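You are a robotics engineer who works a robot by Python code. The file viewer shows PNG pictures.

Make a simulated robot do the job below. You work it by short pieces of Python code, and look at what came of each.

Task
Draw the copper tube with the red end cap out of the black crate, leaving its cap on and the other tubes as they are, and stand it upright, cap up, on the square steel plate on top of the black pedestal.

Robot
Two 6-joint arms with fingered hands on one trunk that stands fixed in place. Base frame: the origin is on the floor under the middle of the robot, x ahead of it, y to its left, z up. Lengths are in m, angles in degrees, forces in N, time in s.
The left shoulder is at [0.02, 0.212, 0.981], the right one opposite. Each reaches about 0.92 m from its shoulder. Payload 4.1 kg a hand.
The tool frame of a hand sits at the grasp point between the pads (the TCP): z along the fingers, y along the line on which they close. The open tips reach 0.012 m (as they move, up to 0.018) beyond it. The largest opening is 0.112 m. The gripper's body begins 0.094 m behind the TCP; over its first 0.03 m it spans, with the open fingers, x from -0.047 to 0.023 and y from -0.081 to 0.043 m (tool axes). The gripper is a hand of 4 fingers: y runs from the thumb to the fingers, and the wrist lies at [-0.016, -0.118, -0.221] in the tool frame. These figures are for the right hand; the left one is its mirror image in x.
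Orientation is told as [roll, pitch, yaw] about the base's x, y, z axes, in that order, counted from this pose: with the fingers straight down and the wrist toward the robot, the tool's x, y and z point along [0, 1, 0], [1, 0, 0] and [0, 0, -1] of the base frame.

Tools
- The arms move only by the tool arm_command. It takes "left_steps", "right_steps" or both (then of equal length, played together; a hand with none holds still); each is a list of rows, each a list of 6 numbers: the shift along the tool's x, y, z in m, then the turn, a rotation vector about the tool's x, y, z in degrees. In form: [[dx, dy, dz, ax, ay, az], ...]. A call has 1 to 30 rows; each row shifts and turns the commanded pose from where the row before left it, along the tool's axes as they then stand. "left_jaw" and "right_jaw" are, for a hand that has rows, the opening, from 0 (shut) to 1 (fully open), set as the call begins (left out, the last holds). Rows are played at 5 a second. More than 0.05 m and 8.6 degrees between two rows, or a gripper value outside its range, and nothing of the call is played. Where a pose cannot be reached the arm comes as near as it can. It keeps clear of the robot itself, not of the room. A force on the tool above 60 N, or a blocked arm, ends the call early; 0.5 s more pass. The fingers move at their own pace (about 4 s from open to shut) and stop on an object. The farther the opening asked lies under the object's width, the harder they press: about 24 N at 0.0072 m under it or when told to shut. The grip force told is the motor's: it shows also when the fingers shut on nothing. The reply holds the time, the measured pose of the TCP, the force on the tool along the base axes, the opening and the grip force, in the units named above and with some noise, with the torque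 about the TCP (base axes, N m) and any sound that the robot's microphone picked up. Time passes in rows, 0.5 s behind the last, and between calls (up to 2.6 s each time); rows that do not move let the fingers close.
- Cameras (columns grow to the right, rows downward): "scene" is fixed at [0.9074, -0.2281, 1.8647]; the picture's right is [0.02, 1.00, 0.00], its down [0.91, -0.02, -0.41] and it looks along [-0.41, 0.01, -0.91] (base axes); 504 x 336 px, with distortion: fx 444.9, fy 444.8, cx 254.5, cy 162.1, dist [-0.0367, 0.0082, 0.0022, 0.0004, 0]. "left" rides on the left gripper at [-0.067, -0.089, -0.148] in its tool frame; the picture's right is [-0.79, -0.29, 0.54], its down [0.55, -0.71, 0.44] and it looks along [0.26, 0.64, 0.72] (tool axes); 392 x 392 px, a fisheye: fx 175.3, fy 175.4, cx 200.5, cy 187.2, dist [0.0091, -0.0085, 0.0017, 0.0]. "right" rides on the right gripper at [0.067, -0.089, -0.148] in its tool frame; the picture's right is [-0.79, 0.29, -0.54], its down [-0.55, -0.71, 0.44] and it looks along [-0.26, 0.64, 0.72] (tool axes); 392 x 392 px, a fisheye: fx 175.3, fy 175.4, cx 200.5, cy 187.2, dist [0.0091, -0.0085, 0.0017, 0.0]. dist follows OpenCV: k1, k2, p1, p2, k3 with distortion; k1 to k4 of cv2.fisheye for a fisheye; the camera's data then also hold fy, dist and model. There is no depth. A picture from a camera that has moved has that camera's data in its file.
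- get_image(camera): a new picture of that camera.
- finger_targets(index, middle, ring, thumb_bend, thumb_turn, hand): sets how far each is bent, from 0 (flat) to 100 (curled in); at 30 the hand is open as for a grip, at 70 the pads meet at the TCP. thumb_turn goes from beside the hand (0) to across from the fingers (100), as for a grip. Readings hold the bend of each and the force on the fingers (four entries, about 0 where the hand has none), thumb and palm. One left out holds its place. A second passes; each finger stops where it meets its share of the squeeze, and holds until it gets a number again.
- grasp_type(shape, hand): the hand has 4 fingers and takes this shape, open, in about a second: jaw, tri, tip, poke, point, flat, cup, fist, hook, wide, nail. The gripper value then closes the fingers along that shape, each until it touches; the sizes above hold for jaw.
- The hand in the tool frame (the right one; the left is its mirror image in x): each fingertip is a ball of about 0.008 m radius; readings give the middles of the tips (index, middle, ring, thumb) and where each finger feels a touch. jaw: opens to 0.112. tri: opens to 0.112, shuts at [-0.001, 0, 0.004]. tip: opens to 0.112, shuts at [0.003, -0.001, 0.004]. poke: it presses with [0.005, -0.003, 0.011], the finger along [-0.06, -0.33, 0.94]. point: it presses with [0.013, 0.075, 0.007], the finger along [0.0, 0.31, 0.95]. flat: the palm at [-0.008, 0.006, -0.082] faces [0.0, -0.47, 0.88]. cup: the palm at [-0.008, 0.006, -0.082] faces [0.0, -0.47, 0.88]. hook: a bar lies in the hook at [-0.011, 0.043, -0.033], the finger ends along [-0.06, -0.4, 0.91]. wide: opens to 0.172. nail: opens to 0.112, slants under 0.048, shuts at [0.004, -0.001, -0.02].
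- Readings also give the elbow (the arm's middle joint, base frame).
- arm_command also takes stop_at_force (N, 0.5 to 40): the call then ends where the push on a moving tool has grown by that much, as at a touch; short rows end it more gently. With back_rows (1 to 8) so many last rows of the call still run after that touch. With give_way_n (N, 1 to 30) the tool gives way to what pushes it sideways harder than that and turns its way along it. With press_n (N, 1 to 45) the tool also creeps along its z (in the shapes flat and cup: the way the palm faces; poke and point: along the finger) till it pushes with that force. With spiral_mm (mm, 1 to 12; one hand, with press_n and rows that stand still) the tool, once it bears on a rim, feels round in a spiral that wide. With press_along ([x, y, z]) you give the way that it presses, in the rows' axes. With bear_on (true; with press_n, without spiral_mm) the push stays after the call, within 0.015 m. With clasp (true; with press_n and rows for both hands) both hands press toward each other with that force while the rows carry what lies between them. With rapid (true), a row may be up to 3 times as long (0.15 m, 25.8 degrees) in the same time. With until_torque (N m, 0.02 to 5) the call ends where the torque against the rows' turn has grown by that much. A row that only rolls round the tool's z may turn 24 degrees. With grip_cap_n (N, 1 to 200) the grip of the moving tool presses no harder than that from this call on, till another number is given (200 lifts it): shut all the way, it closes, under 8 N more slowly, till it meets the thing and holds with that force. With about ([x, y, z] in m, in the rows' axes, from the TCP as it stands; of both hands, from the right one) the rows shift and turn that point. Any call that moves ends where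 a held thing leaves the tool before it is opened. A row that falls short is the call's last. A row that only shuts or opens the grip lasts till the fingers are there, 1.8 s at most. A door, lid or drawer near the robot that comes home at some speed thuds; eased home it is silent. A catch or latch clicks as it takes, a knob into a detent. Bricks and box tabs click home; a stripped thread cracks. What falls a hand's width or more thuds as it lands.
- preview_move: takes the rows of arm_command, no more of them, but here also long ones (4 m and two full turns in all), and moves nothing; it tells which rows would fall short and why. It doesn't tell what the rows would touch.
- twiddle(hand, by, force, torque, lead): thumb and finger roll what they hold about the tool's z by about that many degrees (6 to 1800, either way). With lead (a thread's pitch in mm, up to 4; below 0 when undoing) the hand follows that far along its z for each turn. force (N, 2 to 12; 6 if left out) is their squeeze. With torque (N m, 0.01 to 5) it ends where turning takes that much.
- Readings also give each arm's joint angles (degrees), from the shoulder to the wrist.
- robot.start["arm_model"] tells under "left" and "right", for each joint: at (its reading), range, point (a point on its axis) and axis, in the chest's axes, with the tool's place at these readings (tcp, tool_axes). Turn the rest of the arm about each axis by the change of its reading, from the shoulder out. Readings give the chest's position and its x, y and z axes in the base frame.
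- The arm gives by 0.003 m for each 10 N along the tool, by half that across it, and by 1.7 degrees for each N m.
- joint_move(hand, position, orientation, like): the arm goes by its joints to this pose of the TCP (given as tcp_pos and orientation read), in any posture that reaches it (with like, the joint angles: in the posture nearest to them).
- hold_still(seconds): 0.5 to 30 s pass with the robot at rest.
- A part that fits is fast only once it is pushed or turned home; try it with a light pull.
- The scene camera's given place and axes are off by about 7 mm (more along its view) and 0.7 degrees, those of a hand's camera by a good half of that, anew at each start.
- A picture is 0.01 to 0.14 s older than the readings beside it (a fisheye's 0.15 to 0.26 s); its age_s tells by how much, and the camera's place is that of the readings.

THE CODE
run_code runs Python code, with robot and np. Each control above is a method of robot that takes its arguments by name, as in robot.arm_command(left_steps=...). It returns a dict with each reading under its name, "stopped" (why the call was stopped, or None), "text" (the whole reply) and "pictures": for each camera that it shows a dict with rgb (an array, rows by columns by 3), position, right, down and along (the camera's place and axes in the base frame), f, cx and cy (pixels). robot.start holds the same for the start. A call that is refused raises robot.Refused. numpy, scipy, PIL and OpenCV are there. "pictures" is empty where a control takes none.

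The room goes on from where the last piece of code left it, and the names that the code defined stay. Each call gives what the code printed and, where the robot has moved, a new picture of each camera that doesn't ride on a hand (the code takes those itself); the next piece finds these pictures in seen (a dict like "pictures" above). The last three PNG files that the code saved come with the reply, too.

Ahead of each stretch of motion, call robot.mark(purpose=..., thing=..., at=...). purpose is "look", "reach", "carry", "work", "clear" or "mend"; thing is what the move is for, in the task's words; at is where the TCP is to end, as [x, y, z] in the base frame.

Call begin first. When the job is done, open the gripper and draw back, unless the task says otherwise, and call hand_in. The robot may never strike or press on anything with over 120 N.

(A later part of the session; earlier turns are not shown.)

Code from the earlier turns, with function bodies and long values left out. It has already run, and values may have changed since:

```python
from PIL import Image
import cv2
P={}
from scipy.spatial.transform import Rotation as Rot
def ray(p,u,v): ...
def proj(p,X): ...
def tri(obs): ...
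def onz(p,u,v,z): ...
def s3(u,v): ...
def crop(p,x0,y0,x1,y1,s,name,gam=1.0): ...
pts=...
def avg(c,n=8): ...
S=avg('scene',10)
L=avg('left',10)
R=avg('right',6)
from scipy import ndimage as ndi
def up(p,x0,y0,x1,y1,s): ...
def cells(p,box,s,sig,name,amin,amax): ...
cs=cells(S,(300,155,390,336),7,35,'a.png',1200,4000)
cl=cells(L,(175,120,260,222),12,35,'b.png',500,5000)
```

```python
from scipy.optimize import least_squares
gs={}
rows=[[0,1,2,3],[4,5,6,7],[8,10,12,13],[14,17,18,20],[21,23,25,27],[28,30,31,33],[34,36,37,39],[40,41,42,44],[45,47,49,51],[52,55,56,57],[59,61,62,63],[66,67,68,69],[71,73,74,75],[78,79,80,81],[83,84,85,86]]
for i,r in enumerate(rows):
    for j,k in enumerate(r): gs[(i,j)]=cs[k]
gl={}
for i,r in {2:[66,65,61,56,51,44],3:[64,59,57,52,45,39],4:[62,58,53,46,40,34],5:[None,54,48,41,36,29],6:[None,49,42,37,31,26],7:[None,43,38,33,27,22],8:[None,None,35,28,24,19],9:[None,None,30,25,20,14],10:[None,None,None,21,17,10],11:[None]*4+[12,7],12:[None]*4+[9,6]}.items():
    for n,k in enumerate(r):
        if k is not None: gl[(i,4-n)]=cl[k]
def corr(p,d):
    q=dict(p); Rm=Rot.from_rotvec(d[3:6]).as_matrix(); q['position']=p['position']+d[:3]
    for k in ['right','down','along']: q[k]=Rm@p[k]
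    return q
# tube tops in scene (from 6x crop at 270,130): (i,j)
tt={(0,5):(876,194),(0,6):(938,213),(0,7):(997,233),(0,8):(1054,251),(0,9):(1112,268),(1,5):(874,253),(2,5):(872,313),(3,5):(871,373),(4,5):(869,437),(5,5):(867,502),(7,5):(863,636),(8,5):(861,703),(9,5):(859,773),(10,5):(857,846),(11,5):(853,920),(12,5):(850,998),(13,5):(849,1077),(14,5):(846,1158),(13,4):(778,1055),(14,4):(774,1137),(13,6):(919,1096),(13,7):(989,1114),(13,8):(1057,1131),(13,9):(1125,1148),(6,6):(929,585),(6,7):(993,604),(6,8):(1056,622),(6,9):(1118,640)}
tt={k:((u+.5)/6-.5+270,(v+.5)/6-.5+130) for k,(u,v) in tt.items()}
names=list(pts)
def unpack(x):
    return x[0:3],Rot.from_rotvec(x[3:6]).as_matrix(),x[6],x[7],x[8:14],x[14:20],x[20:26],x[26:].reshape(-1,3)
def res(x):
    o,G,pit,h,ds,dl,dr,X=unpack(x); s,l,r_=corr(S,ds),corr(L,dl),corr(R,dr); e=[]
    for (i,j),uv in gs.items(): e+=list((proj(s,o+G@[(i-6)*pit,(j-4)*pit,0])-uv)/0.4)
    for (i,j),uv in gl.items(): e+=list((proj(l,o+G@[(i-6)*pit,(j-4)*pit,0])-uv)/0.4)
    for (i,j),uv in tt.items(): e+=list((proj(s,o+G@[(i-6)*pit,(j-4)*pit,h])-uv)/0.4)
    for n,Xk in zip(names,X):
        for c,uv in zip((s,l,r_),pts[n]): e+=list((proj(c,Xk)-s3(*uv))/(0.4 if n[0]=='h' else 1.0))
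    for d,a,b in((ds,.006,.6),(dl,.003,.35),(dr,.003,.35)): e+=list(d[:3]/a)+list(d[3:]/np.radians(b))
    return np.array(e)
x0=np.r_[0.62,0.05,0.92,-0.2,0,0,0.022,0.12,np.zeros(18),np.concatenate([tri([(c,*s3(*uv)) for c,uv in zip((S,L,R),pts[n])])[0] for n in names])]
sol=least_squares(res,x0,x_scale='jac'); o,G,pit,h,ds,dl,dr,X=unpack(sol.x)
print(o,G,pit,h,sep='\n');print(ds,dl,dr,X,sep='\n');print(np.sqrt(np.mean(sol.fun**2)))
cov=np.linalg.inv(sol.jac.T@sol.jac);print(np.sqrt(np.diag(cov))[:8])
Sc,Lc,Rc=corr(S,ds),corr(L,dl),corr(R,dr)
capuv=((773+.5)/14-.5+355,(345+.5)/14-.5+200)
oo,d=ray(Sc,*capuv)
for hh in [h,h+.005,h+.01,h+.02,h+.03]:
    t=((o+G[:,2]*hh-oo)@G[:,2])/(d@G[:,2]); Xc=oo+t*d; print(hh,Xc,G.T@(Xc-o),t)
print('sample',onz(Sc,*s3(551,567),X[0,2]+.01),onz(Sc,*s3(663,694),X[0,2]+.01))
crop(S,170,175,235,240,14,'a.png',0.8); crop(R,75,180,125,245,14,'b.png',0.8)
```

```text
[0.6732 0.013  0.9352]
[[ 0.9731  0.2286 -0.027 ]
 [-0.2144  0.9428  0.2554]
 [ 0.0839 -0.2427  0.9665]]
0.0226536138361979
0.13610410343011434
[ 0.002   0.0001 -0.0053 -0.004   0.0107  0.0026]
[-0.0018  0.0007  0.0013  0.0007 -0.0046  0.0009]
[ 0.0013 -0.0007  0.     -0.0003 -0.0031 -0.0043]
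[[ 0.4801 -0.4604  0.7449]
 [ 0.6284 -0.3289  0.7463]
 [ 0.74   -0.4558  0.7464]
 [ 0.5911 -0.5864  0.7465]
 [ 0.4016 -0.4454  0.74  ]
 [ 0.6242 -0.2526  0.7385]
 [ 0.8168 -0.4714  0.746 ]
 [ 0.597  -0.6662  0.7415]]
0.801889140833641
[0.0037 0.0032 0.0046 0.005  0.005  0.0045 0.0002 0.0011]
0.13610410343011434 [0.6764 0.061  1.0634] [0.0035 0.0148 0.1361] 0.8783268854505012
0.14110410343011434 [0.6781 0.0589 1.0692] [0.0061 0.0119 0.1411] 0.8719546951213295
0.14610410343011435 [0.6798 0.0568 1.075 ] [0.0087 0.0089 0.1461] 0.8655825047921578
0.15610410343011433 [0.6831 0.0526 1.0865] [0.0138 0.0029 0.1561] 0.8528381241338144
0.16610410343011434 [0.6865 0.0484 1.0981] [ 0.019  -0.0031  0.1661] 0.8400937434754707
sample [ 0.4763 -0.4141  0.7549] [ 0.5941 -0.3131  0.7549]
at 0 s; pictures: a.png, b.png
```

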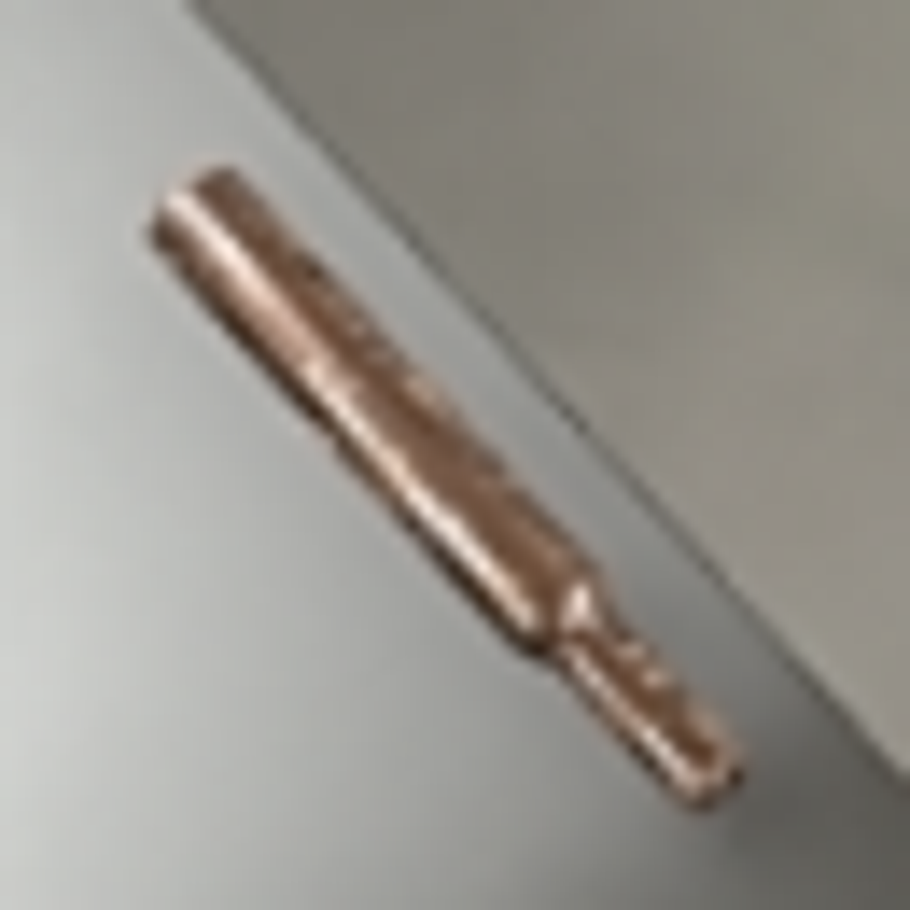

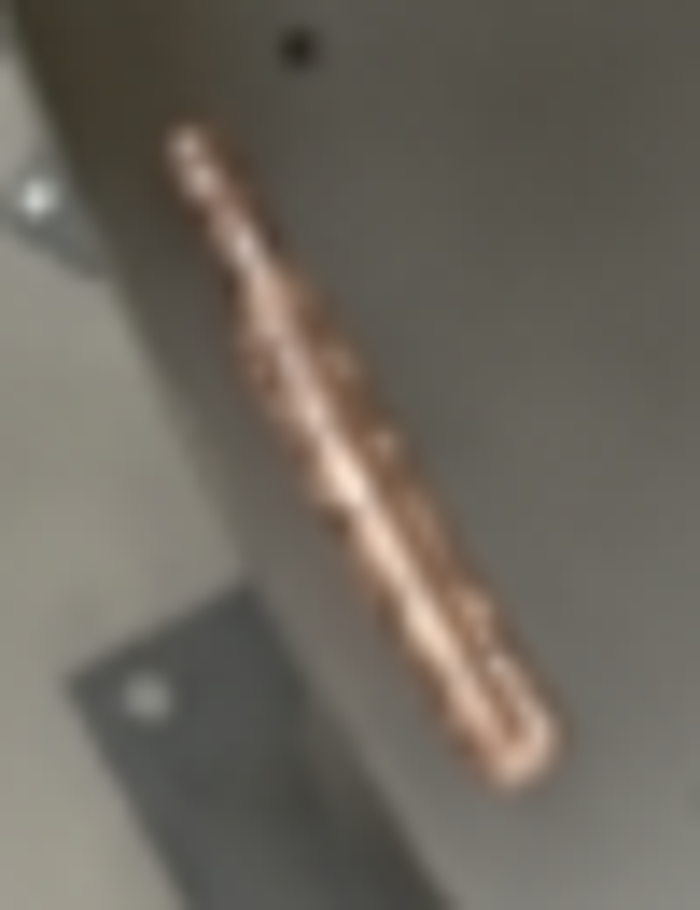

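```python
def res2(xx):
    x=xx[:-2]; ox,oy=xx[-2:]
    o,G,pit,h,ds,dl,dr,X=unpack(x); s,l,r_=corr(S,ds),corr(L,dl),corr(R,dr); e=[]
    for (i,j),uv in gs.items(): e+=list((proj(s,o+G@[(i-6)*pit,(j-4)*pit,0])-uv)/0.4)
    for (i,j),uv in gl.items(): e+=list((proj(l,o+G@[(i-6)*pit,(j-4)*pit,0])-uv)/0.4)
    for (i,j),uv in tt.items(): e+=list((proj(s,o+G@[(i-6)*pit+ox,(j-4)*pit+oy,h])-uv)/0.4)
    for n,Xk in zip(names,X):
        for c,uv in zip((s,l,r_),pts[n]): e+=list((proj(c,Xk)-s3(*uv))/(0.4 if n[0]=='h' else 1.0))
    e+=list((X[:4,2]-X[:4,2].mean())/0.0005)
    for d,a,b in((ds,.006,.6),(dl,.003,.35),(dr,.003,.35)): e+=list(d[:3]/a)+list(d[3:]/np.radians(b))
    return np.array(e)
sol2=least_squares(res2,np.r_[sol.x,0,0],x_scale='jac'); o,G,pit,h,ds,dl,dr,X=unpack(sol2.x[:-2]); off=sol2.x[-2:]
print(o,G,pit,h,off,sep='\n');print(ds,dl,dr,X,sep='\n');print(np.sqrt(np.mean(sol2.fun**2)))
cov=np.linalg.inv(sol2.jac.T@sol2.jac);print(np.sqrt(np.diag(cov))[:8],np.sqrt(np.diag(cov))[-2:])
Sc,Lc,Rc=corr(S,ds),corr(L,dl),corr(R,dr)
oo,d=ray(Sc,*capuv)
for hh in [h,h+.005,h+.01,h+.02,h+.03,h+.04]:
    t=((o+G[:,2]*hh-oo)@G[:,2])/(d@G[:,2]); Xc=oo+t*d; print(hh,Xc,G.T@(Xc-o),t)
Xr,e=tri([(Sc,*s3(995,440)),(Lc,*s3(765,548))]); print(Xr,e,G.T@(Xr-o))
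print('sample',onz(Sc,*s3(551,567),X[0,2]+.01),onz(Sc,*s3(663,694),X[0,2]+.01))
crop(R,0,20,130,160,8,'a.png',0.55)
```

```text
[0.6731 0.0147 0.9323]
[[ 0.9749  0.2221 -0.0143]
 [-0.2117  0.9456  0.2471]
 [ 0.0684 -0.2378  0.9689]]
0.022813283330760048
0.12246772201798531
[-0.0085  0.0096]
[-0.0026  0.0018 -0.0014 -0.0056  0.0041  0.0029]
[-0.0005  0.0008  0.0016  0.0022  0.001   0.002 ]
[ 0.0012 -0.0013 -0.0012 -0.0013 -0.0007 -0.0051]
[[ 0.4799 -0.4622  0.7396]
 [ 0.6292 -0.3299  0.7397]
 [ 0.7415 -0.4579  0.7397]
 [ 0.5916 -0.5896  0.7397]
 [ 0.4009 -0.4473  0.7336]
 [ 0.6249 -0.253   0.7321]
 [ 0.8189 -0.4737  0.739 ]
 [ 0.5975 -0.67    0.735 ]]
0.338454700802357
[0.0036 0.0031 0.0046 0.006  0.0051 0.0045 0.0002 0.0017] [0.0006 0.001 ]
0.12246772201798531 [0.6712 0.0687 1.0449] [-0.0056  0.0239  0.1225] 0.9007889207793159
0.1274677220179853 [0.6728 0.0666 1.0507] [-0.0032  0.0209  0.1275] 0.8945047601715106
0.13246772201798532 [0.6744 0.0646 1.0564] [-0.0008  0.018   0.1325] 0.8882205995637055
0.1424677220179853 [0.6777 0.0605 1.0678] [0.004  0.0121 0.1425] 0.8756522783480948
0.1524677220179853 [0.6809 0.0563 1.0792] [0.0089 0.0062 0.1525] 0.8630839571324843
0.16246772201798532 [0.6842 0.0522 1.0906] [0.0137 0.0003 0.1625] 0.850515635916874
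[ 0.4891 -0.0643  1.0185] [0.0038, 0.0038] [-0.1568 -0.136   0.0666]
sample [ 0.4765 -0.4155  0.7496] [ 0.5948 -0.3139  0.7496]
at 0 s; pictures: a.png
```

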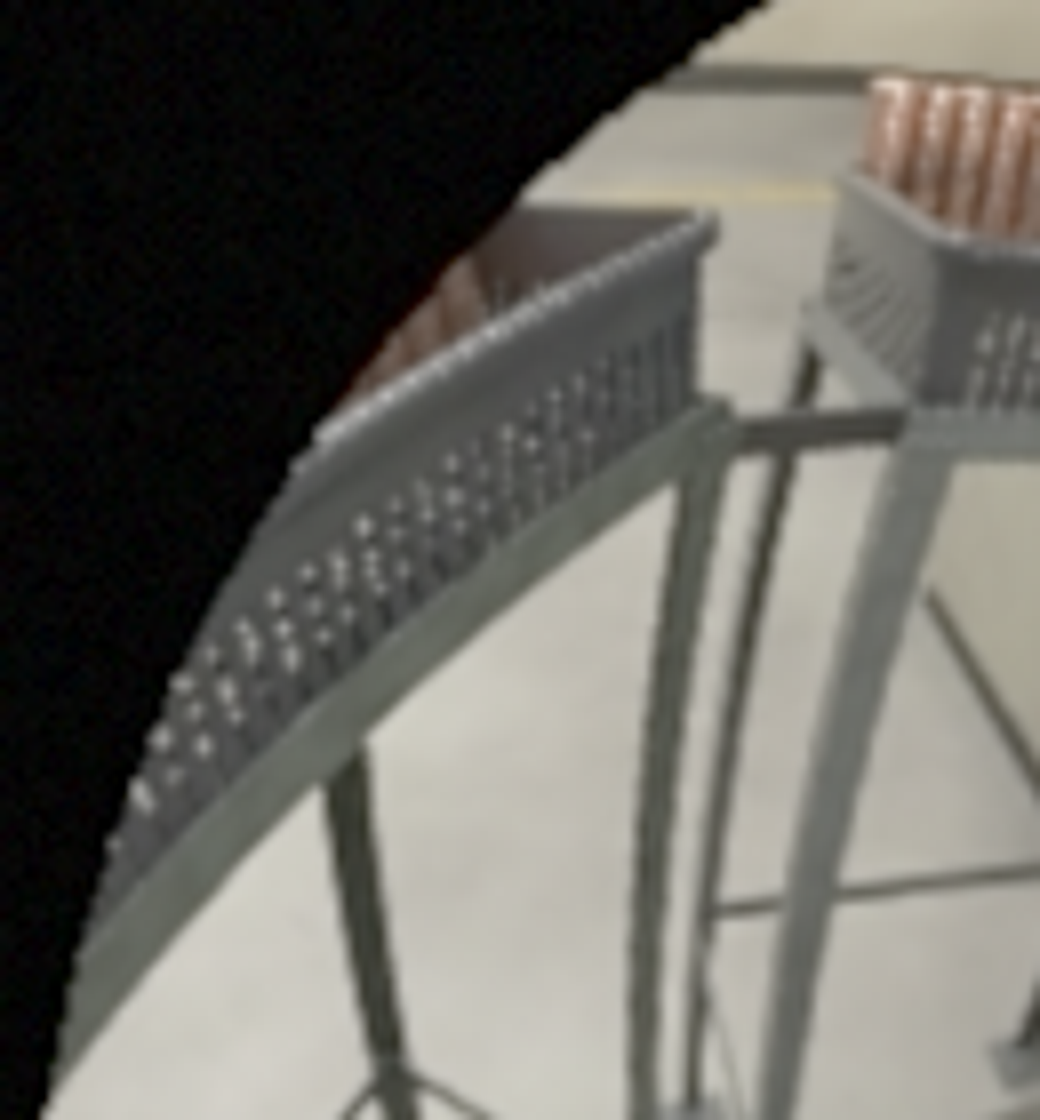

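```python
from scipy.spatial.transform import Slerp
R0=np.array([[0,1,0],[1,0,0],[0,0,-1.]]).T
def ori2R(o): return Rot.from_euler('xyz',o,degrees=True).as_matrix()@R0
def R2ori(Rm): return Rot.from_matrix(Rm@R0.T).as_euler('xyz',degrees=True)
AM=robot.start['arm_model']; CH=np.array([0,0,0.981])
def fk(q,h='right'):
    m=AM[h]; Rm=np.eye(3); t=np.zeros(3); ps=[]
    for k in range(7):
        ax=np.array(m['axis'][k]); pt=np.array(m['point'][k]); ps.append(Rm@pt+t+CH)
        if np.linalg.norm(ax)<.5: continue
        Rk=Rot.from_rotvec(ax/np.linalg.norm(ax)*np.radians(q[k]-m['at'][k])).as_matrix()
        t=t+Rm@(pt-Rk@pt); Rm=Rm@Rk
    return Rm@np.array(m['tcp'])+t+CH, Rm@np.array(m['tool_axes']).T, np.array(ps)
def ik(p,Rm,q0,h='right'):
    idx=[0,1,3,4,5,6]; rg=np.array(AM[h]['range'])[idx]
    def f(x):
        q=np.zeros(7);q[idx]=x; a,b,_=fk(q,h); return np.r_[(a-p)*5,Rot.from_matrix(b@Rm.T).as_rotvec()]
    s=least_squares(f,np.clip(np.array(q0)[idx],rg[:,0]+.1,rg[:,1]-.1),bounds=(rg[:,0],rg[:,1])); q=np.zeros(7);q[idx]=s.x
    return q,np.linalg.norm(s.fun)
def graspR(u,xdir,th):
    u=u/np.linalg.norm(u); y=xdir-u*(xdir@u); y/=np.linalg.norm(y); f=np.cross(u,y); th=np.radians(th)
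    z=f*np.cos(th)-u*np.sin(th); return np.c_[np.cross(y,z),y,z]
q0=np.array(robot.start['right_joint angles']); p0=np.array(robot.start['right_tcp_pos']); Rs=ori2R(robot.start['right_orientation'])
print(Rs,fk(q0)[1])
pg=o+G@[0.003,0.007,0.11]
for th in [10,15,25,45,90]:
    Rg=graspR(G[:,2],G[:,0],th); q,e=ik(pg,Rg,q0); print(th,'grasp',q.round(0),round(e,4),fk(q)[2][[3,5,6]].round(2).tolist(),'cam',pg+Rg@[.067,-.089,-.148])
    q,e=ik(pg-0.1*Rg[:,2],Rg,q0); print('   pre',q.round(0),round(e,4))
    for yaw in [-12,-30,-50,-70]:
        Rp=graspR(np.array([0,0,1.]),np.array([np.cos(np.radians(yaw)),np.sin(np.radians(yaw)),0]),th); q2,e=ik(np.array([.61,-.44,.885]),Rp,q); print('   place',yaw,q2.round(0),round(e,4))
```

```text
[[ 0.3469  0.9379  0.    ]
 [ 0.9379 -0.3469  0.    ]
 [ 0.      0.     -1.    ]] [[ 0.3474  0.9377 -0.0002]
 [ 0.9377 -0.3474  0.0013]
 [ 0.0012 -0.0006 -1.    ]]
10 grasp [-20.  41.   0.  98. -25. -23.  72.] 0.0 [[0.27, -0.21, 1.26], [0.51, -0.13, 1.1], [0.56, -0.09, 1.08]] cam [ 0.5582 -0.0375  1.1521]
   pre [ -8.  32.   0.  83.  78.  21. -34.] 0.0
   place -12 [ 43.  58.   0.  47.  72.  75. -33.] 0.0
   place -30 [ 44.  48.   0.  74.  91.  59. -54.] 0.0
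   place -50 [ 44.  42.   0.  97. 123.  55. -83.] 0.0
   place -70 [  39.   42.    0.  116.  158.   68. -107.] 0.0
15 grasp [-22.  40.   0.  95. -20. -16.  66.] 0.0 [[0.27, -0.21, 1.26], [0.51, -0.12, 1.12], [0.57, -0.08, 1.1]] cam [ 0.5599 -0.0267  1.1611]
   pre [-12.  31.   0.  82.  58.  16. -15.] 0.0
   place -12 [ 42.  55.   0.  49.  69.  72. -34.] 0.0
   place -30 [ 43.  45.   0.  75.  88.  55. -53.] 0.0
   place -50 [ 43.  40.   0.  98. 122.  49. -84.] 0.0
   place -70 [ 21.  39.   0. 121.  -0. -65.  62.] 0.0
25 grasp [-24.  40.   0.  86.  -2.   0.  44.] 0.0398 [[0.27, -0.2, 1.26], [0.52, -0.11, 1.15], [0.57, -0.08, 1.12]] cam [ 0.564  -0.0029  1.176 ]
   pre [-21.  30.   0.  87.   1.  10.  39.] 0.0
   place -12 [ 39.  51.   0.  53.  62.  65. -36.] 0.0
   place -30 [ 40.  41.   0.  77.  80.  46. -52.] 0.0
   place -50 [ 29.  34.   0. 116. -31. -45.  69.] 0.0
   place -70 [ 18.  35.   0. 118.   8. -51.  51.] 0.0
45 grasp [-28.  41.   0.  86. -63.  20.  96.] 0.0 [[0.26, -0.18, 1.27], [0.52, -0.05, 1.21], [0.57, -0.03, 1.16]] cam [0.5744 0.0501 1.1923]
   pre [-29.  34.   0.  77. -38.  32.  69.] 0.0
   place -12 [ 32.  42.   0.  62.  46.  50. -36.] 0.0
   place -30 [ 31.  35.   0.  80.  58.  28. -39.] 0.0
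   place -50 [ 21.  29.   0. 108.  -5. -17.  40.] 0.0
   place -70 [  22.   28.    0.  112. -125.   24.  172.] 0.2299
90 grasp [-40.  72.   0.  23. -56.  79.  49.] 0.0306 [[0.3, -0.02, 1.13], [0.55, 0.11, 1.24], [0.59, 0.09, 1.19]] cam [0.602  0.1666 1.1588]
   pre [-44.  66.   0.  23. -57.  79.  47.] 0.1985
   place -12 [ 16.  31.   0.  98. -61.  14.  45.] 0.0
   place -30 [ 14.  31.   0. 102. -85.  24.  84.] 0.0
   place -50 [ 10.  34.   0.  99. -82.  40. 100.] 0.0
   place -70 [  6.  39.   0.  91. -73.  55. 110.] 0.0
at 0 s; pictures: none, as the robot has not moved
```

```python
def jac(q,h='right'):
    p,Rm,_=fk(q,h);J=[]
    for k in [0,1,3,4,5,6]:
        qq=np.array(q,float);qq[k]+=0.01;a,b,_=fk(qq,h);J.append(np.r_[(a-p)/.3,Rot.from_matrix(b@Rm.T).as_rotvec()]/np.radians(.01))
    J=np.array(J).T; return np.sign(np.linalg.det(J))*np.linalg.svd(J)[1][-1]
print('start',jac(q0))
def allik(p,Rm):
    out=[]
    for q5 in [-120,-60,0,60,120]:
        for q6 in [-40,40]:
            q,e=ik(p,Rm,[-20,40,0,90,q5,q6,45-q5])
            if e<1e-4 and not any(np.abs(q-a).max()<1 for a in out): out.append(q)
    return [(q.round(0).astype(int).tolist(),round(float(jac(q)),3)) for q in out]
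for th in [8,15,25,35,45,60,75]:
    Rg=graspR(G[:,2]+.06*G[:,1],G[:,0],th); print('th',th)
    for nm,p in [('pre',pg-.1*Rg[:,2]),('g',pg),('lift',pg+.06*G[:,2]),('lift2',pg+.13*G[:,2])]: print('   ',nm,allik(p,Rg))
```

```text
start 0.2586978066582693
th 8
    pre [([-12, 30, 0, 106, -46, -22, 88], -0.159), ([-9, 32, 0, 83, 73, 19, -29], 0.125)]
    g [([-20, 41, 0, 97, -24, -21, 71], -0.173), ([-14, 42, 0, 78, 91, 14, -46], 0.081)]
    lift [([-24, 38, 0, 92, -25, -12, 74], -0.109), ([-22, 39, 0, 75, 55, 9, -5], 0.077)]
    lift2 [([-27, 36, 0, 86, -38, -4, 90], -0.047), ([-28, 37, 0, 75, 9, 7, 43], 0.066)]
th 15
    pre [([-15, 28, 0, 103, -49, -12, 89], -0.093), ([-16, 30, 0, 83, 40, 13, 1], 0.11)]
    g [([-23, 40, 0, 93, -14, -10, 58], -0.091), ([-21, 41, 0, 78, 50, 6, -6], 0.06)]
    lift []
    lift2 [([-20, 36, 0, 85, -119, -5, 162], -0.011), ([-30, 37, 0, 77, -22, 10, 71], 0.049)]
th 25
    pre [([-12, 28, 0, 98, -115, -5, 148], -0.017), ([-22, 29, 0, 89, -17, 10, 56], 0.06)]
    g []
    lift [([-24, 37, 0, 91, -81, 4, 120], 0.017)]
    lift2 [([-32, 39, 0, 70, -30, 23, 72], 0.117)]
th 35
    pre [([-26, 31, 0, 84, -35, 22, 69], 0.117)]
    g [([-23, 39, 0, 92, -84, 10, 117], 0.051), ([-16, 42, 0, 74, 163, -18, -135], -0.159)]
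    lift [([-30, 40, 0, 79, -46, 22, 83], 0.102), ([-20, 41, 0, 64, 164, -28, -134], -0.239)]
    lift2 [([-35, 42, 0, 60, -32, 37, 69], 0.153)]
th 45
    pre [([-31, 36, 0, 73, -39, 37, 68], 0.172), ([-19, 38, 0, 58, 159, -43, -138], -0.257)]
    g [([-29, 42, 0, 83, -59, 25, 90], 0.115), ([-20, 44, 0, 63, 151, -33, -129], -0.246)]
    lift [([-33, 43, 0, 69, -44, 36, 75], 0.155), ([-23, 45, 0, 51, 155, -43, -132], -0.232)]
    lift2 [([-37, 49, 0, 44, -34, 53, 62], 0.117), ([-27, 53, 0, 24, 158, -63, -138], -0.094)]
th 60
    pre [([-37, 48, 0, 48, -42, 61, 59], 0.135), ([-27, 52, 0, 25, 148, -71, -143], -0.105)]
    g [([-34, 49, 0, 68, -53, 45, 75], 0.174), ([-26, 51, 0, 46, 142, -53, -131], -0.216)]
    lift [([-37, 53, 0, 49, -44, 57, 63], 0.134), ([-28, 57, 0, 25, 146, -68, -139], -0.107)]
    lift2 []
th 75
    pre []
    g [([-38, 59, 0, 48, -53, 65, 62], 0.129), ([-30, 65, 0, 16, 136, -76, -144], -0.071)]
    lift []
    lift2 []
at 0 s; pictures: none, as the robot has not moved
```

```python
def graspR2(u,xdir,th,psi):
    u=u/np.linalg.norm(u); return Rot.from_rotvec(u*np.radians(psi)).as_matrix()@graspR(u,xdir,th)
def prof(n,a=0.3):
    t=(np.arange(n)+.5)/n; v=np.minimum(1,np.minimum(t,1-t)/a); v=np.sin(v*np.pi/2); return np.cumsum(v)/v.sum()
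def path(pa,Ra,pb,Rb,n,ctrl=(),a=0.3):
    sl=Slerp([0,1],Rot.from_matrix([Ra,Rb])); out=[]
    for s in np.clip(prof(n,a),0,1):
        c=[np.array(pa)]+[np.array(k) for k in ctrl]+[np.array(pb)]
        while len(c)>1: c=[c[i]*(1-s)+c[i+1]*s for i in range(len(c)-1)]
        out.append((c[0],sl(s).as_matrix()))
    return out
def torows(pa,Ra,ps):
    rows=[]
    for p,Rm in ps:
        rows.append([float(v) for v in np.r_[Ra.T@(p-pa),Rot.from_matrix(Ra.T@Rm).as_rotvec(degrees=True)]]); pa,Ra=p,Rm
    return rows
def check(q,ps):
    for p,Rm in ps:
        q,e=ik(p,Rm,q); print(p.round(3),q.round(0),round(e,4),round(float(jac(q)),3))
    return q
u0=G[:,2]+.06*G[:,1]
for th in [5,8]:
  for psi in [0,5,10]:
    Rg=graspR2(u0,G[:,0],th,psi); q=np.array([-9,32,0,83,73,19,-29.]); s=''
    for p in [pg-.1*Rg[:,2],pg,pg+.06*G[:,2]]:
        q,e=ik(p,Rg,q); s+=f'{q.round(0)} {jac(q):.3f} '
    print(th,psi,s)
Rg=graspR2(u0,G[:,0],7,4)
ppre=pg-.085*Rg[:,2]+.02*G[:,2]
Rs=fk(q0)[1]; Rs=ori2R([0,0,-20.33]); p0=np.array([0.418,-0.4752,1.1308])
ps=path(p0,Rs,ppre,Rg,20,ctrl=[ppre-.16*Rg[:,2]])
rows=torows(p0,Rs,ps); print(np.linalg.norm(np.array(rows)[:,:3],axis=1).max(),np.linalg.norm(np.array(rows)[:,3:],axis=1).max())
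check(q0,ps)
print(robot.preview_move(right_steps=rows)['text'])
```

```text
5 0 [ -6.  32.   0.  84.  83.  23. -39.] 0.137 [-12.  42.   0.  79. 101.  18. -55.] 0.096 [-19.  39.   0.  74.  72.  12. -22.] 0.081 
5 5 [ -6.  35.   0.  77.  69.  28. -25.] 0.180 [-13.  44.   0.  74.  81.  21. -35.] 0.127 [-19.  41.   0.  71.  60.  18. -11.] 0.128 
5 10 [ -6.  38.   0.  69.  60.  35. -16.] 0.225 [-13.  45.   0.  70.  69.  26. -23.] 0.168 [-18.  42.   0.  66.  54.  25.  -5.] 0.177 
8 0 [ -9.  32.   0.  83.  73.  19. -29.] 0.125 [-14.  42.   0.  78.  91.  14. -46.] 0.081 [-22.  39.   0.  75.  55.   9.  -5.] 0.077 
8 5 [ -8.  34.   0.  76.  61.  26. -18.] 0.175 [-14.  43.   0.  74.  72.  18. -27.] 0.120 [-20.  40.   0.  71.  49.  16.  -1.] 0.129 
8 10 [ -8.  38.   0.  69.  54.  34. -11.] 0.225 [-14.  45.   0.  70.  62.  24. -17.] 0.166 [-19.  42.   0.  66.  46.  24.   2.] 0.182 
0.04131739092193011 4.267416945224791
[ 0.422 -0.47   1.131] [  8.  -4.   0.  96. -30.  49.  18.] 0.0 0.259
[ 0.432 -0.455  1.132] [  6.  -3.   0.  96. -30.  50.  20.] 0.0 0.261
[ 0.449 -0.432  1.134] [  3.  -2.   0.  95. -29.  50.  23.] 0.0 0.263
[ 0.469 -0.402  1.136] [  0.   0.   0.  93. -27.  50.  25.] 0.0 0.263
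[ 0.491 -0.369  1.138] [ -2.   3.   0.  92. -25.  49.  28.] 0.0 0.261
[ 0.514 -0.334  1.139] [ -5.   5.   0.  90. -23.  47.  31.] 0.0 0.258
[ 0.535 -0.301  1.139] [ -7.   8.   0.  89. -20.  45.  32.] 0.0 0.252
[ 0.555 -0.269  1.138] [ -9.  11.   0.  87. -17.  43.  34.] 0.0 0.246
[ 0.573 -0.238  1.137] [-10.  13.   0.  86. -14.  40.  34.] 0.0 0.239
[ 0.589 -0.208  1.135] [-11.  16.   0.  85. -10.  37.  34.] 0.0 0.232
[ 0.604 -0.18   1.132] [-12.  18.   0.  84.  -6.  34.  33.] 0.0 0.225
[ 0.617 -0.153  1.128] [-13.  20.   0.  83.  -0.  31.  31.] 0.0 0.217
[ 0.629 -0.128  1.124] [-13.  23.   0.  82.   6.  28.  28.] 0.0 0.209
[ 0.639 -0.104  1.119] [-13.  25.   0.  81.  14.  25.  22.] 0.0 0.2
[ 0.647 -0.081  1.113] [-13.  27.   0.  80.  24.  23.  15.] 0.0 0.19
[ 0.654 -0.061  1.107] [-13.  29.   0.  78.  35.  22.   6.] 0.0 0.178
[ 0.658 -0.045  1.101] [-12.  31.   0.  77.  46.  22.  -3.] 0.0 0.168
[ 0.661 -0.033  1.096] [-11.  33.   0.  77.  54.  22. -10.] 0.0 0.162
[ 0.662 -0.026  1.093] [-11.  34.   0.  77.  60.  23. -15.] 0.0 0.159
[ 0.663 -0.024  1.092] [-11.  34.   0.  77.  62.  23. -17.] 0.0 0.159
every row is in reach
right fingertips at the last pose, as now bent (base frame): [[0.726, -0.025, 1.104], [0.726, -0.034, 1.083], [0.725, -0.048, 1.064], [0.6, -0.013, 1.088]]
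at 0 s; pictures: scene
```

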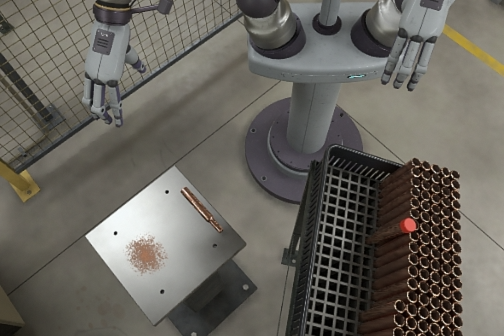

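```python
robot.mark(purpose='reach',thing='copper tube with the red end cap',at=[float(v) for v in pg])
r=robot.grasp_type(shape='tri',hand='right')
print(r['right_fingertips'])
CP,CR=p0.copy(),Rs.copy()
def show(r):
    print('stopped',r['stopped'],'t',r['clock'])
    for k in ['tcp_pos','orientation','force','moment','finger_gap','grasp_force','bend','finger forces','fingertips','joint angles']: print(' ',k,r['right_'+k])
    print('  cmd',CP,R2ori(CR))
    for l in r['text'].split('\n'):
        if not l.startswith(('left_','right_','chest','clock')) or 'touch' in l: print('  >',l)
def go(ps,**kw):
    global CP,CR
    r=robot.arm_command(right_steps=torows(CP,CR,ps),**kw); CP,CR=ps[-1][0].copy(),ps[-1][1].copy(); show(r); return r
r=go(ps,right_jaw=0.42)
R1=avg('right',8); S1=avg('scene',4); L1=avg('left',4)
crop(R1,0,0,392,392,3,'a.png',0.8); crop(L1,0,0,392,392,3,'b.png',0.8)
```

```text
[[0.0112, 0.0628, 0.0046], [-0.0113, 0.0641, 0.0048], [-0.0273, -0.018, -0.0377], [-0.0004, -0.0642, 0.0016]]
stopped None t 5.4
  tcp_pos [0.6626, -0.0256, 1.0909]
  orientation [65.6, -2.8, -8.5]
  force [-0.5, 0.3, -1.2]
  moment [0.04, 0.0, 0.03]
  finger_gap 0.0469
  grasp_force 0.1
  bend [53.0, 53.0, 93.0, 53.0, 100.0]
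  finger forces [0.1, 0.1, 0.0, 0.0, 0.0, 0.0]
  fingertips [[0.0088, 0.0306, 0.0056], [-0.0113, 0.0308, 0.004], [-0.0266, -0.0209, -0.0451], [0.0006, -0.0315, 0.0028]]
  joint angles [-10.5, 34.1, 0.0, 76.7, 62.2, 23.1, -17.2]
  cmd [ 0.6627 -0.0235  1.092 ] [65.5525 -2.7282 -8.4294]
  > right joints allow a turn about the tool's z of: [0.0, -100.0]
at 5 s; pictures: scene, a.png, b.png
```

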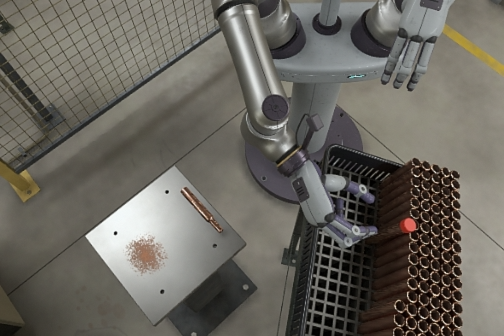

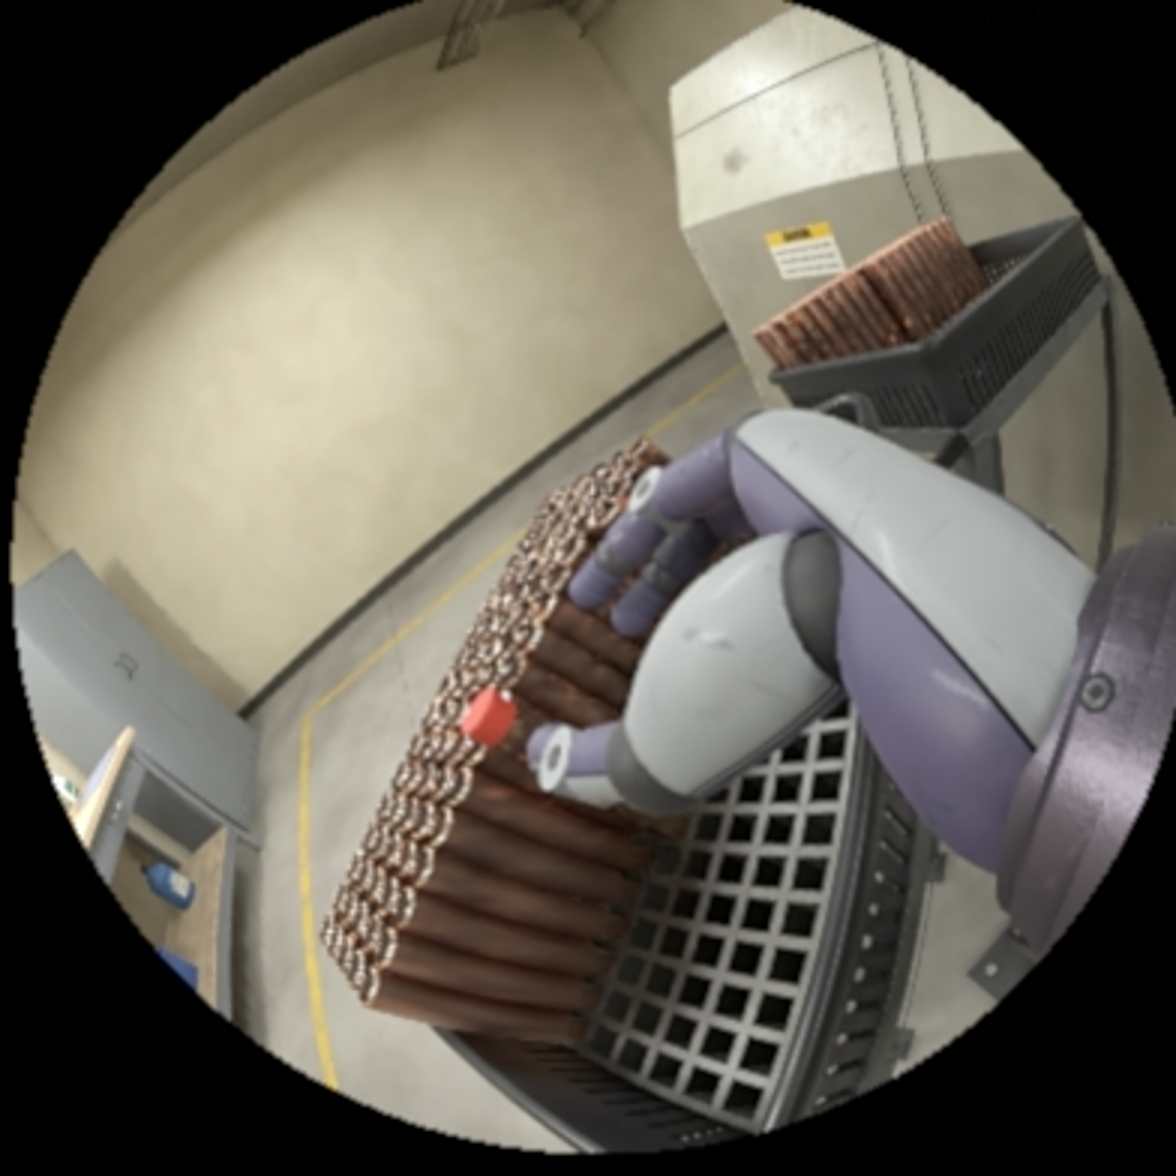

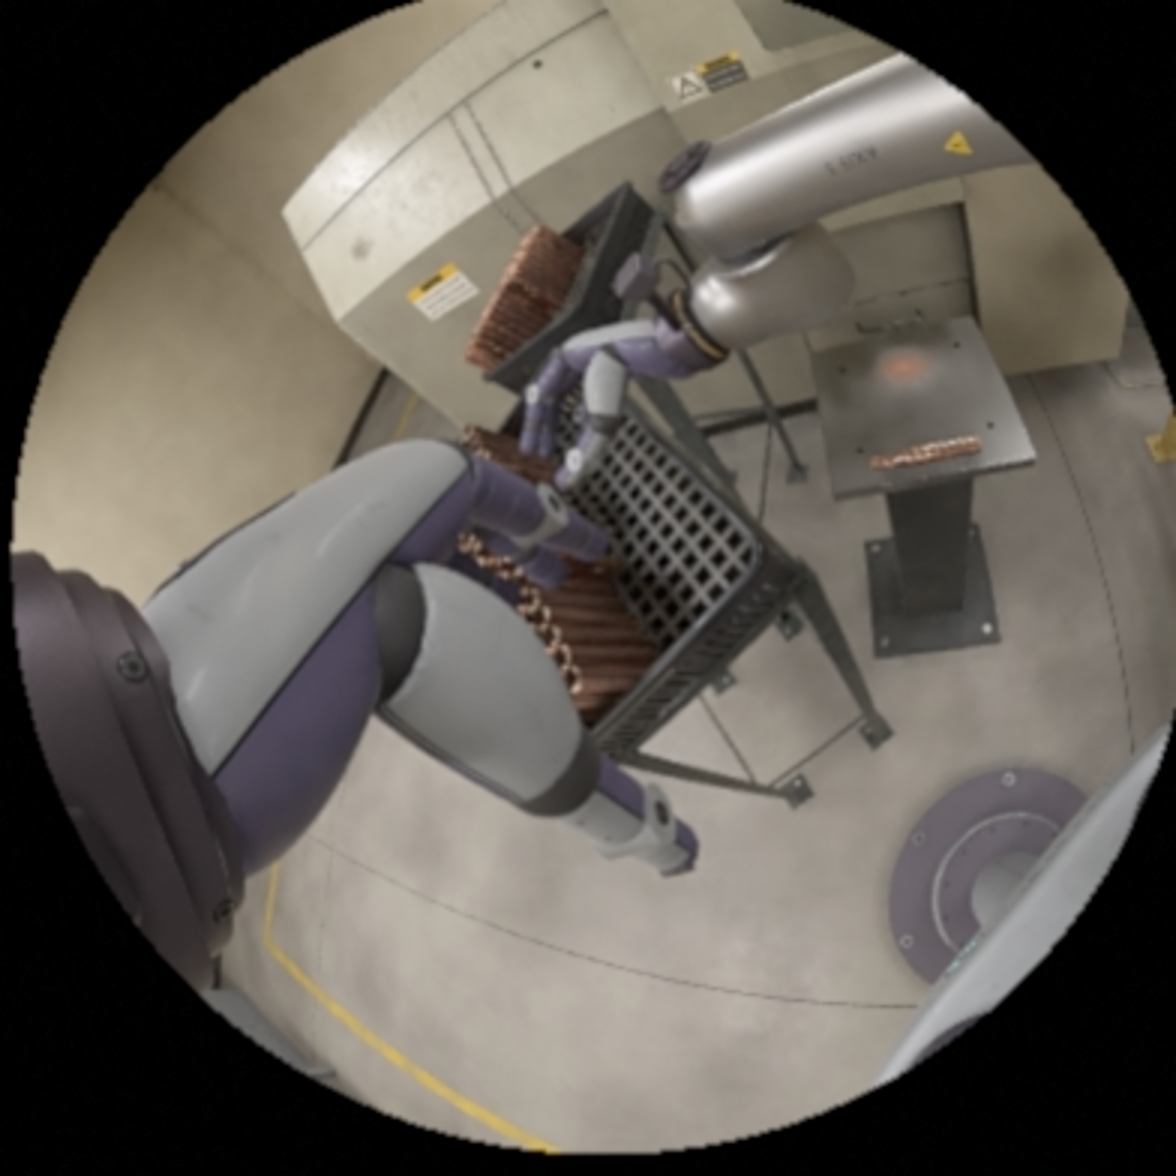

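```python
crop(R1,140,210,240,300,12,'a.png',0.55)
crop(R1,170,135,240,215,13,'c.png',0.7)
cr=cells(R1,(190,230,295,380),8,30,'b.png',700,9000)
print(R1['position'],CP+CR@[.067,-.089,-.148])
```

```text
[ 0.5516 -0.1161  1.2089] [ 0.5534 -0.1155  1.2099]
at 5 s; pictures: a.png, c.png, b.png
```

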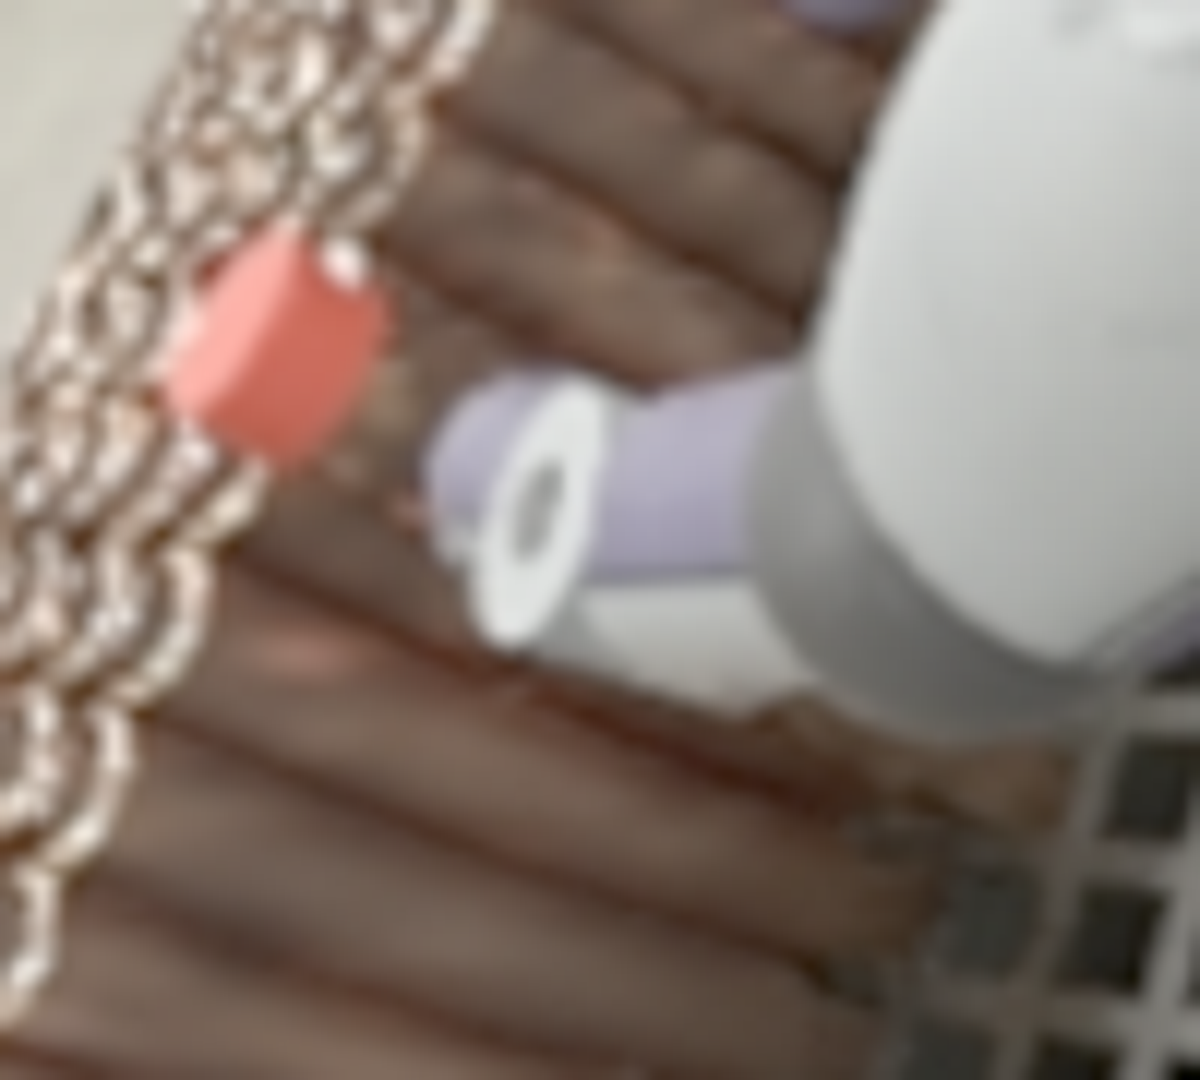

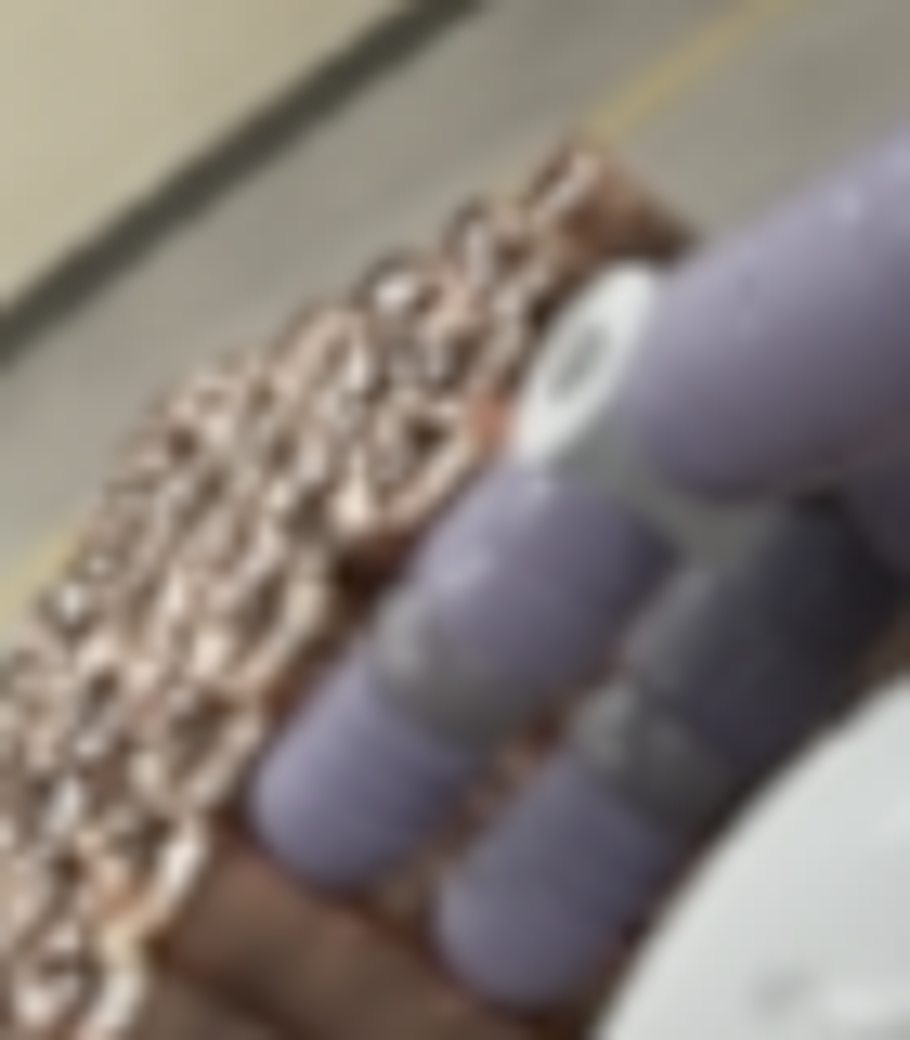

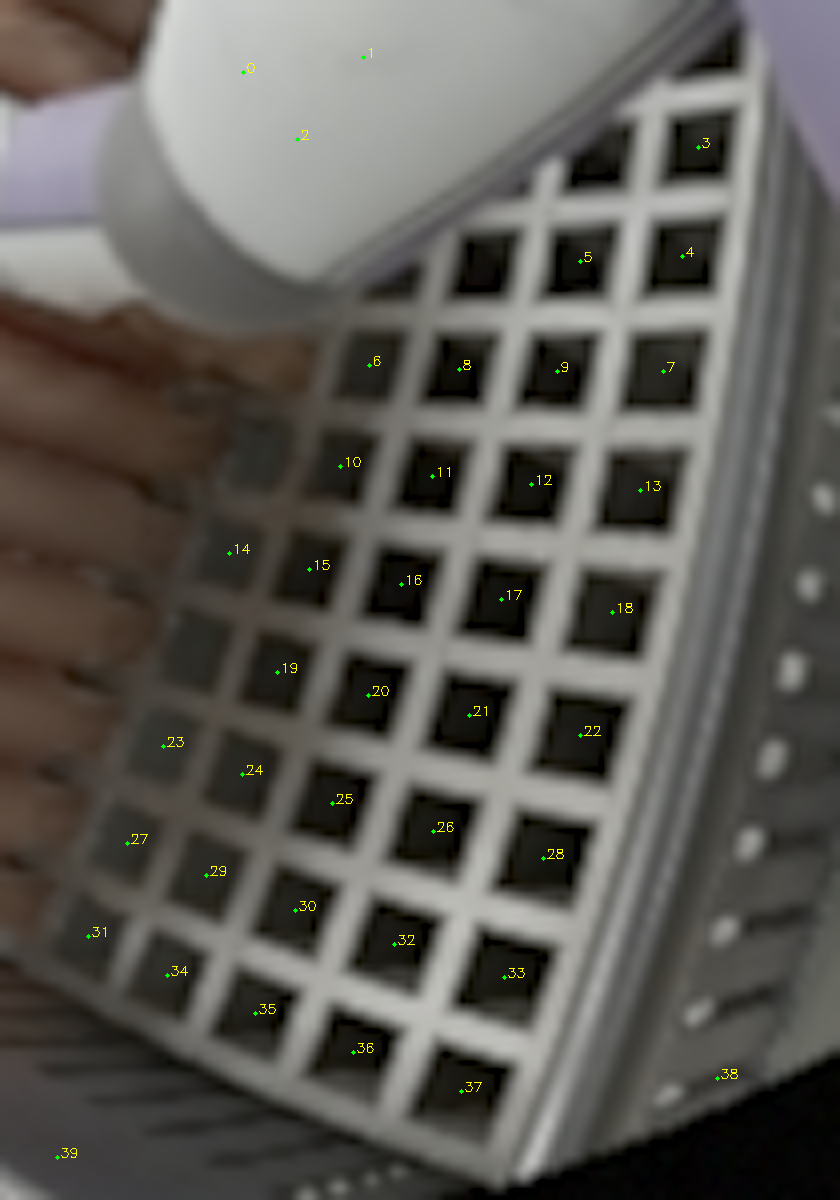

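```python
gr={}
for i,r_ in {0:[34,35,36,37],1:[29,30,32,33],2:[24,25,26,28],3:[19,20,21,22],4:[15,16,17,18],5:[10,11,12,13],6:[6,8,9,7],7:[None,None,5,4],8:[None,None,None,3]}.items():
    for n,k in enumerate(r_):
        if k is not None: gr[(i,3-n)]=cr[k]
def corrc(p,d):
    M=np.c_[p['right'],p['down'],p['along']]; return corr(p,np.r_[M@d[:3],M@d[3:]])
def res3(xx):
    x=xx[:-2]; ox,oy=xx[-2:]
    o,G,pit,h,ds,dl,dr,X=unpack(x); s,l,r_,r1=corr(S,ds),corr(L,dl),corrc(R,dr),corrc(R1,dr); e=[]
    for c,g in((s,gs),(l,gl),(r1,gr)):
        for (i,j),uv in g.items(): e+=list((proj(c,o+G@[(i-6)*pit,(j-4)*pit,0])-uv)/0.3)
    for (i,j),uv in tt.items(): e+=list((proj(s,o+G@[(i-6)*pit+ox,(j-4)*pit+oy,h])-uv)/0.4)
    for n,Xk in zip(names,X):
        for c,uv in zip((s,l,r_),pts[n]): e+=list((proj(c,Xk)-s3(*uv))/(0.4 if n[0]=='h' else 1.0))
    e+=list((X[:4,2]-X[:4,2].mean())/0.0005)
    for d,a,b in((ds,.006,.6),(dl,.003,.35),(dr,.003,.35)): e+=list(d[:3]/a)+list(d[3:]/np.radians(b))
    return np.array(e)
sol3=least_squares(res3,sol2.x,x_scale='jac'); o,G,pit,h,ds,dl,dr,X=unpack(sol3.x[:-2]); off=sol3.x[-2:]
print(o,G,pit,h,off,sep='\n');print(ds,dl,dr,X[:4],sep='\n');print(np.sqrt(np.mean(sol3.fun**2)))
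cov=np.linalg.inv(sol3.jac.T@sol3.jac);print(np.sqrt(np.diag(cov))[:26])
Sc,Lc,R1c=corr(S,ds),corr(L,dl),corrc(R1,dr)
def cu(u,v,s,x0,y0): return ((u+.5)/s-.5+x0,(v+.5)/s-.5+y0)
cap,e=tri([(Sc,*capuv),(R1c,*cu(232,315,12,140,210))]); print('cap',cap,e,G.T@(cap-o))
rr=robot.get_image(camera='right'); print({k:v for k,v in rr.items() if k.startswith('right')})
```

```text
[0.6716 0.0127 0.9347]
[[ 0.9752  0.2207 -0.0172]
 [-0.2097  0.9459  0.2476]
 [ 0.0709 -0.2379  0.9687]]
0.022750122144510918
0.12205838896061096
[-0.0084  0.0096]
[-0.0065  0.0018 -0.0008 -0.0065  0.0017  0.0049]
[-0.0015 -0.0013  0.0023  0.0011 -0.0002  0.0035]
[ 0.0009 -0.0001  0.0041 -0.0012  0.0044  0.004 ]
[[ 0.4804 -0.4634  0.7424]
 [ 0.6289 -0.3314  0.7424]
 [ 0.7411 -0.4589  0.7424]
 [ 0.5918 -0.5903  0.7424]]
0.3808641671004622
[0.0027 0.0025 0.0036 0.0047 0.0038 0.0022 0.0001 0.0015 0.0044 0.0033
 0.0035 0.004  0.004  0.0021 0.0024 0.0021 0.0019 0.0038 0.0037 0.0023
 0.0021 0.0021 0.0021 0.0036 0.0037 0.0032]
cap [0.6754 0.059  1.0671] [0.0005, 0.0005] [0.0033 0.0131 0.1397]
{}
at 5 s; pictures: none, as the robot has not moved
```

```python
def overlay(p,box,s,name,balls=(),lines=(),gam=.7):
    a=(np.clip(up(p,*box,s)/255,0,1)**gam*255).astype(np.uint8).copy()
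    f=lambda X:tuple(int(round(v)) for v in (proj(p,X)-box[:2]+.5)*s-.5)
    for Xb,rad in balls:
        d=Xb-p['position'];d/=np.linalg.norm(d);e1=np.cross(d,[0.3,.2,1]);e1/=np.linalg.norm(e1);e2=np.cross(d,e1)
        cv2.polylines(a,[np.array([f(Xb+rad*(np.cos(t)*e1+np.sin(t)*e2)) for t in np.linspace(0,6.283,30)])],True,(0,255,0),1)
    for ln in lines: cv2.polylines(a,[np.array([f(x) for x in ln])],False,(0,255,255),1)
    Image.fromarray(a).save(name)
# tool pose from the hand camera's given pose
Mc0=np.c_[R['right'],R['down'],R['along']]; Mct=ori2R([0,0,-20.33]).T@Mc0; pct=ori2R([0,0,-20.33]).T@(R['position']-p0); print(Mct,pct)
def toolpose(p):
    Rm=np.c_[p['right'],p['down'],p['along']]@Mct.T; return p['position']-Rm@pct,Rm
tp,tR=toolpose(R1); print(tp,R2ori(tR))
tips=[tp+tR@np.array(t) for t in r['right_fingertips']]
S1c,L1c=corr(S1,ds),corr(L1,dl)
B=[(t,.008) for t in tips]
rim=[[o+G@[x,-.141,.067] for x in np.linspace(-.15,.25,30)]]
overlay(S1c,(290,160,430,270),8,'a.png',B,rim)
overlay(R1c,(140,160,320,380),5,'b.png',B,rim)
overlay(L1c,(160,100,270,200),10,'c.png',B,rim)
```

```text
[[-0.7921 -0.5528 -0.2588]
 [ 0.2857 -0.7105  0.643 ]
 [-0.5393  0.4355  0.7208]] [ 0.067  -0.0907 -0.1477]
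[ 0.6629 -0.0243  1.0917] [65.7097 -2.8237 -8.4254]
at 5 s; pictures: a.png, b.png, c.png
```

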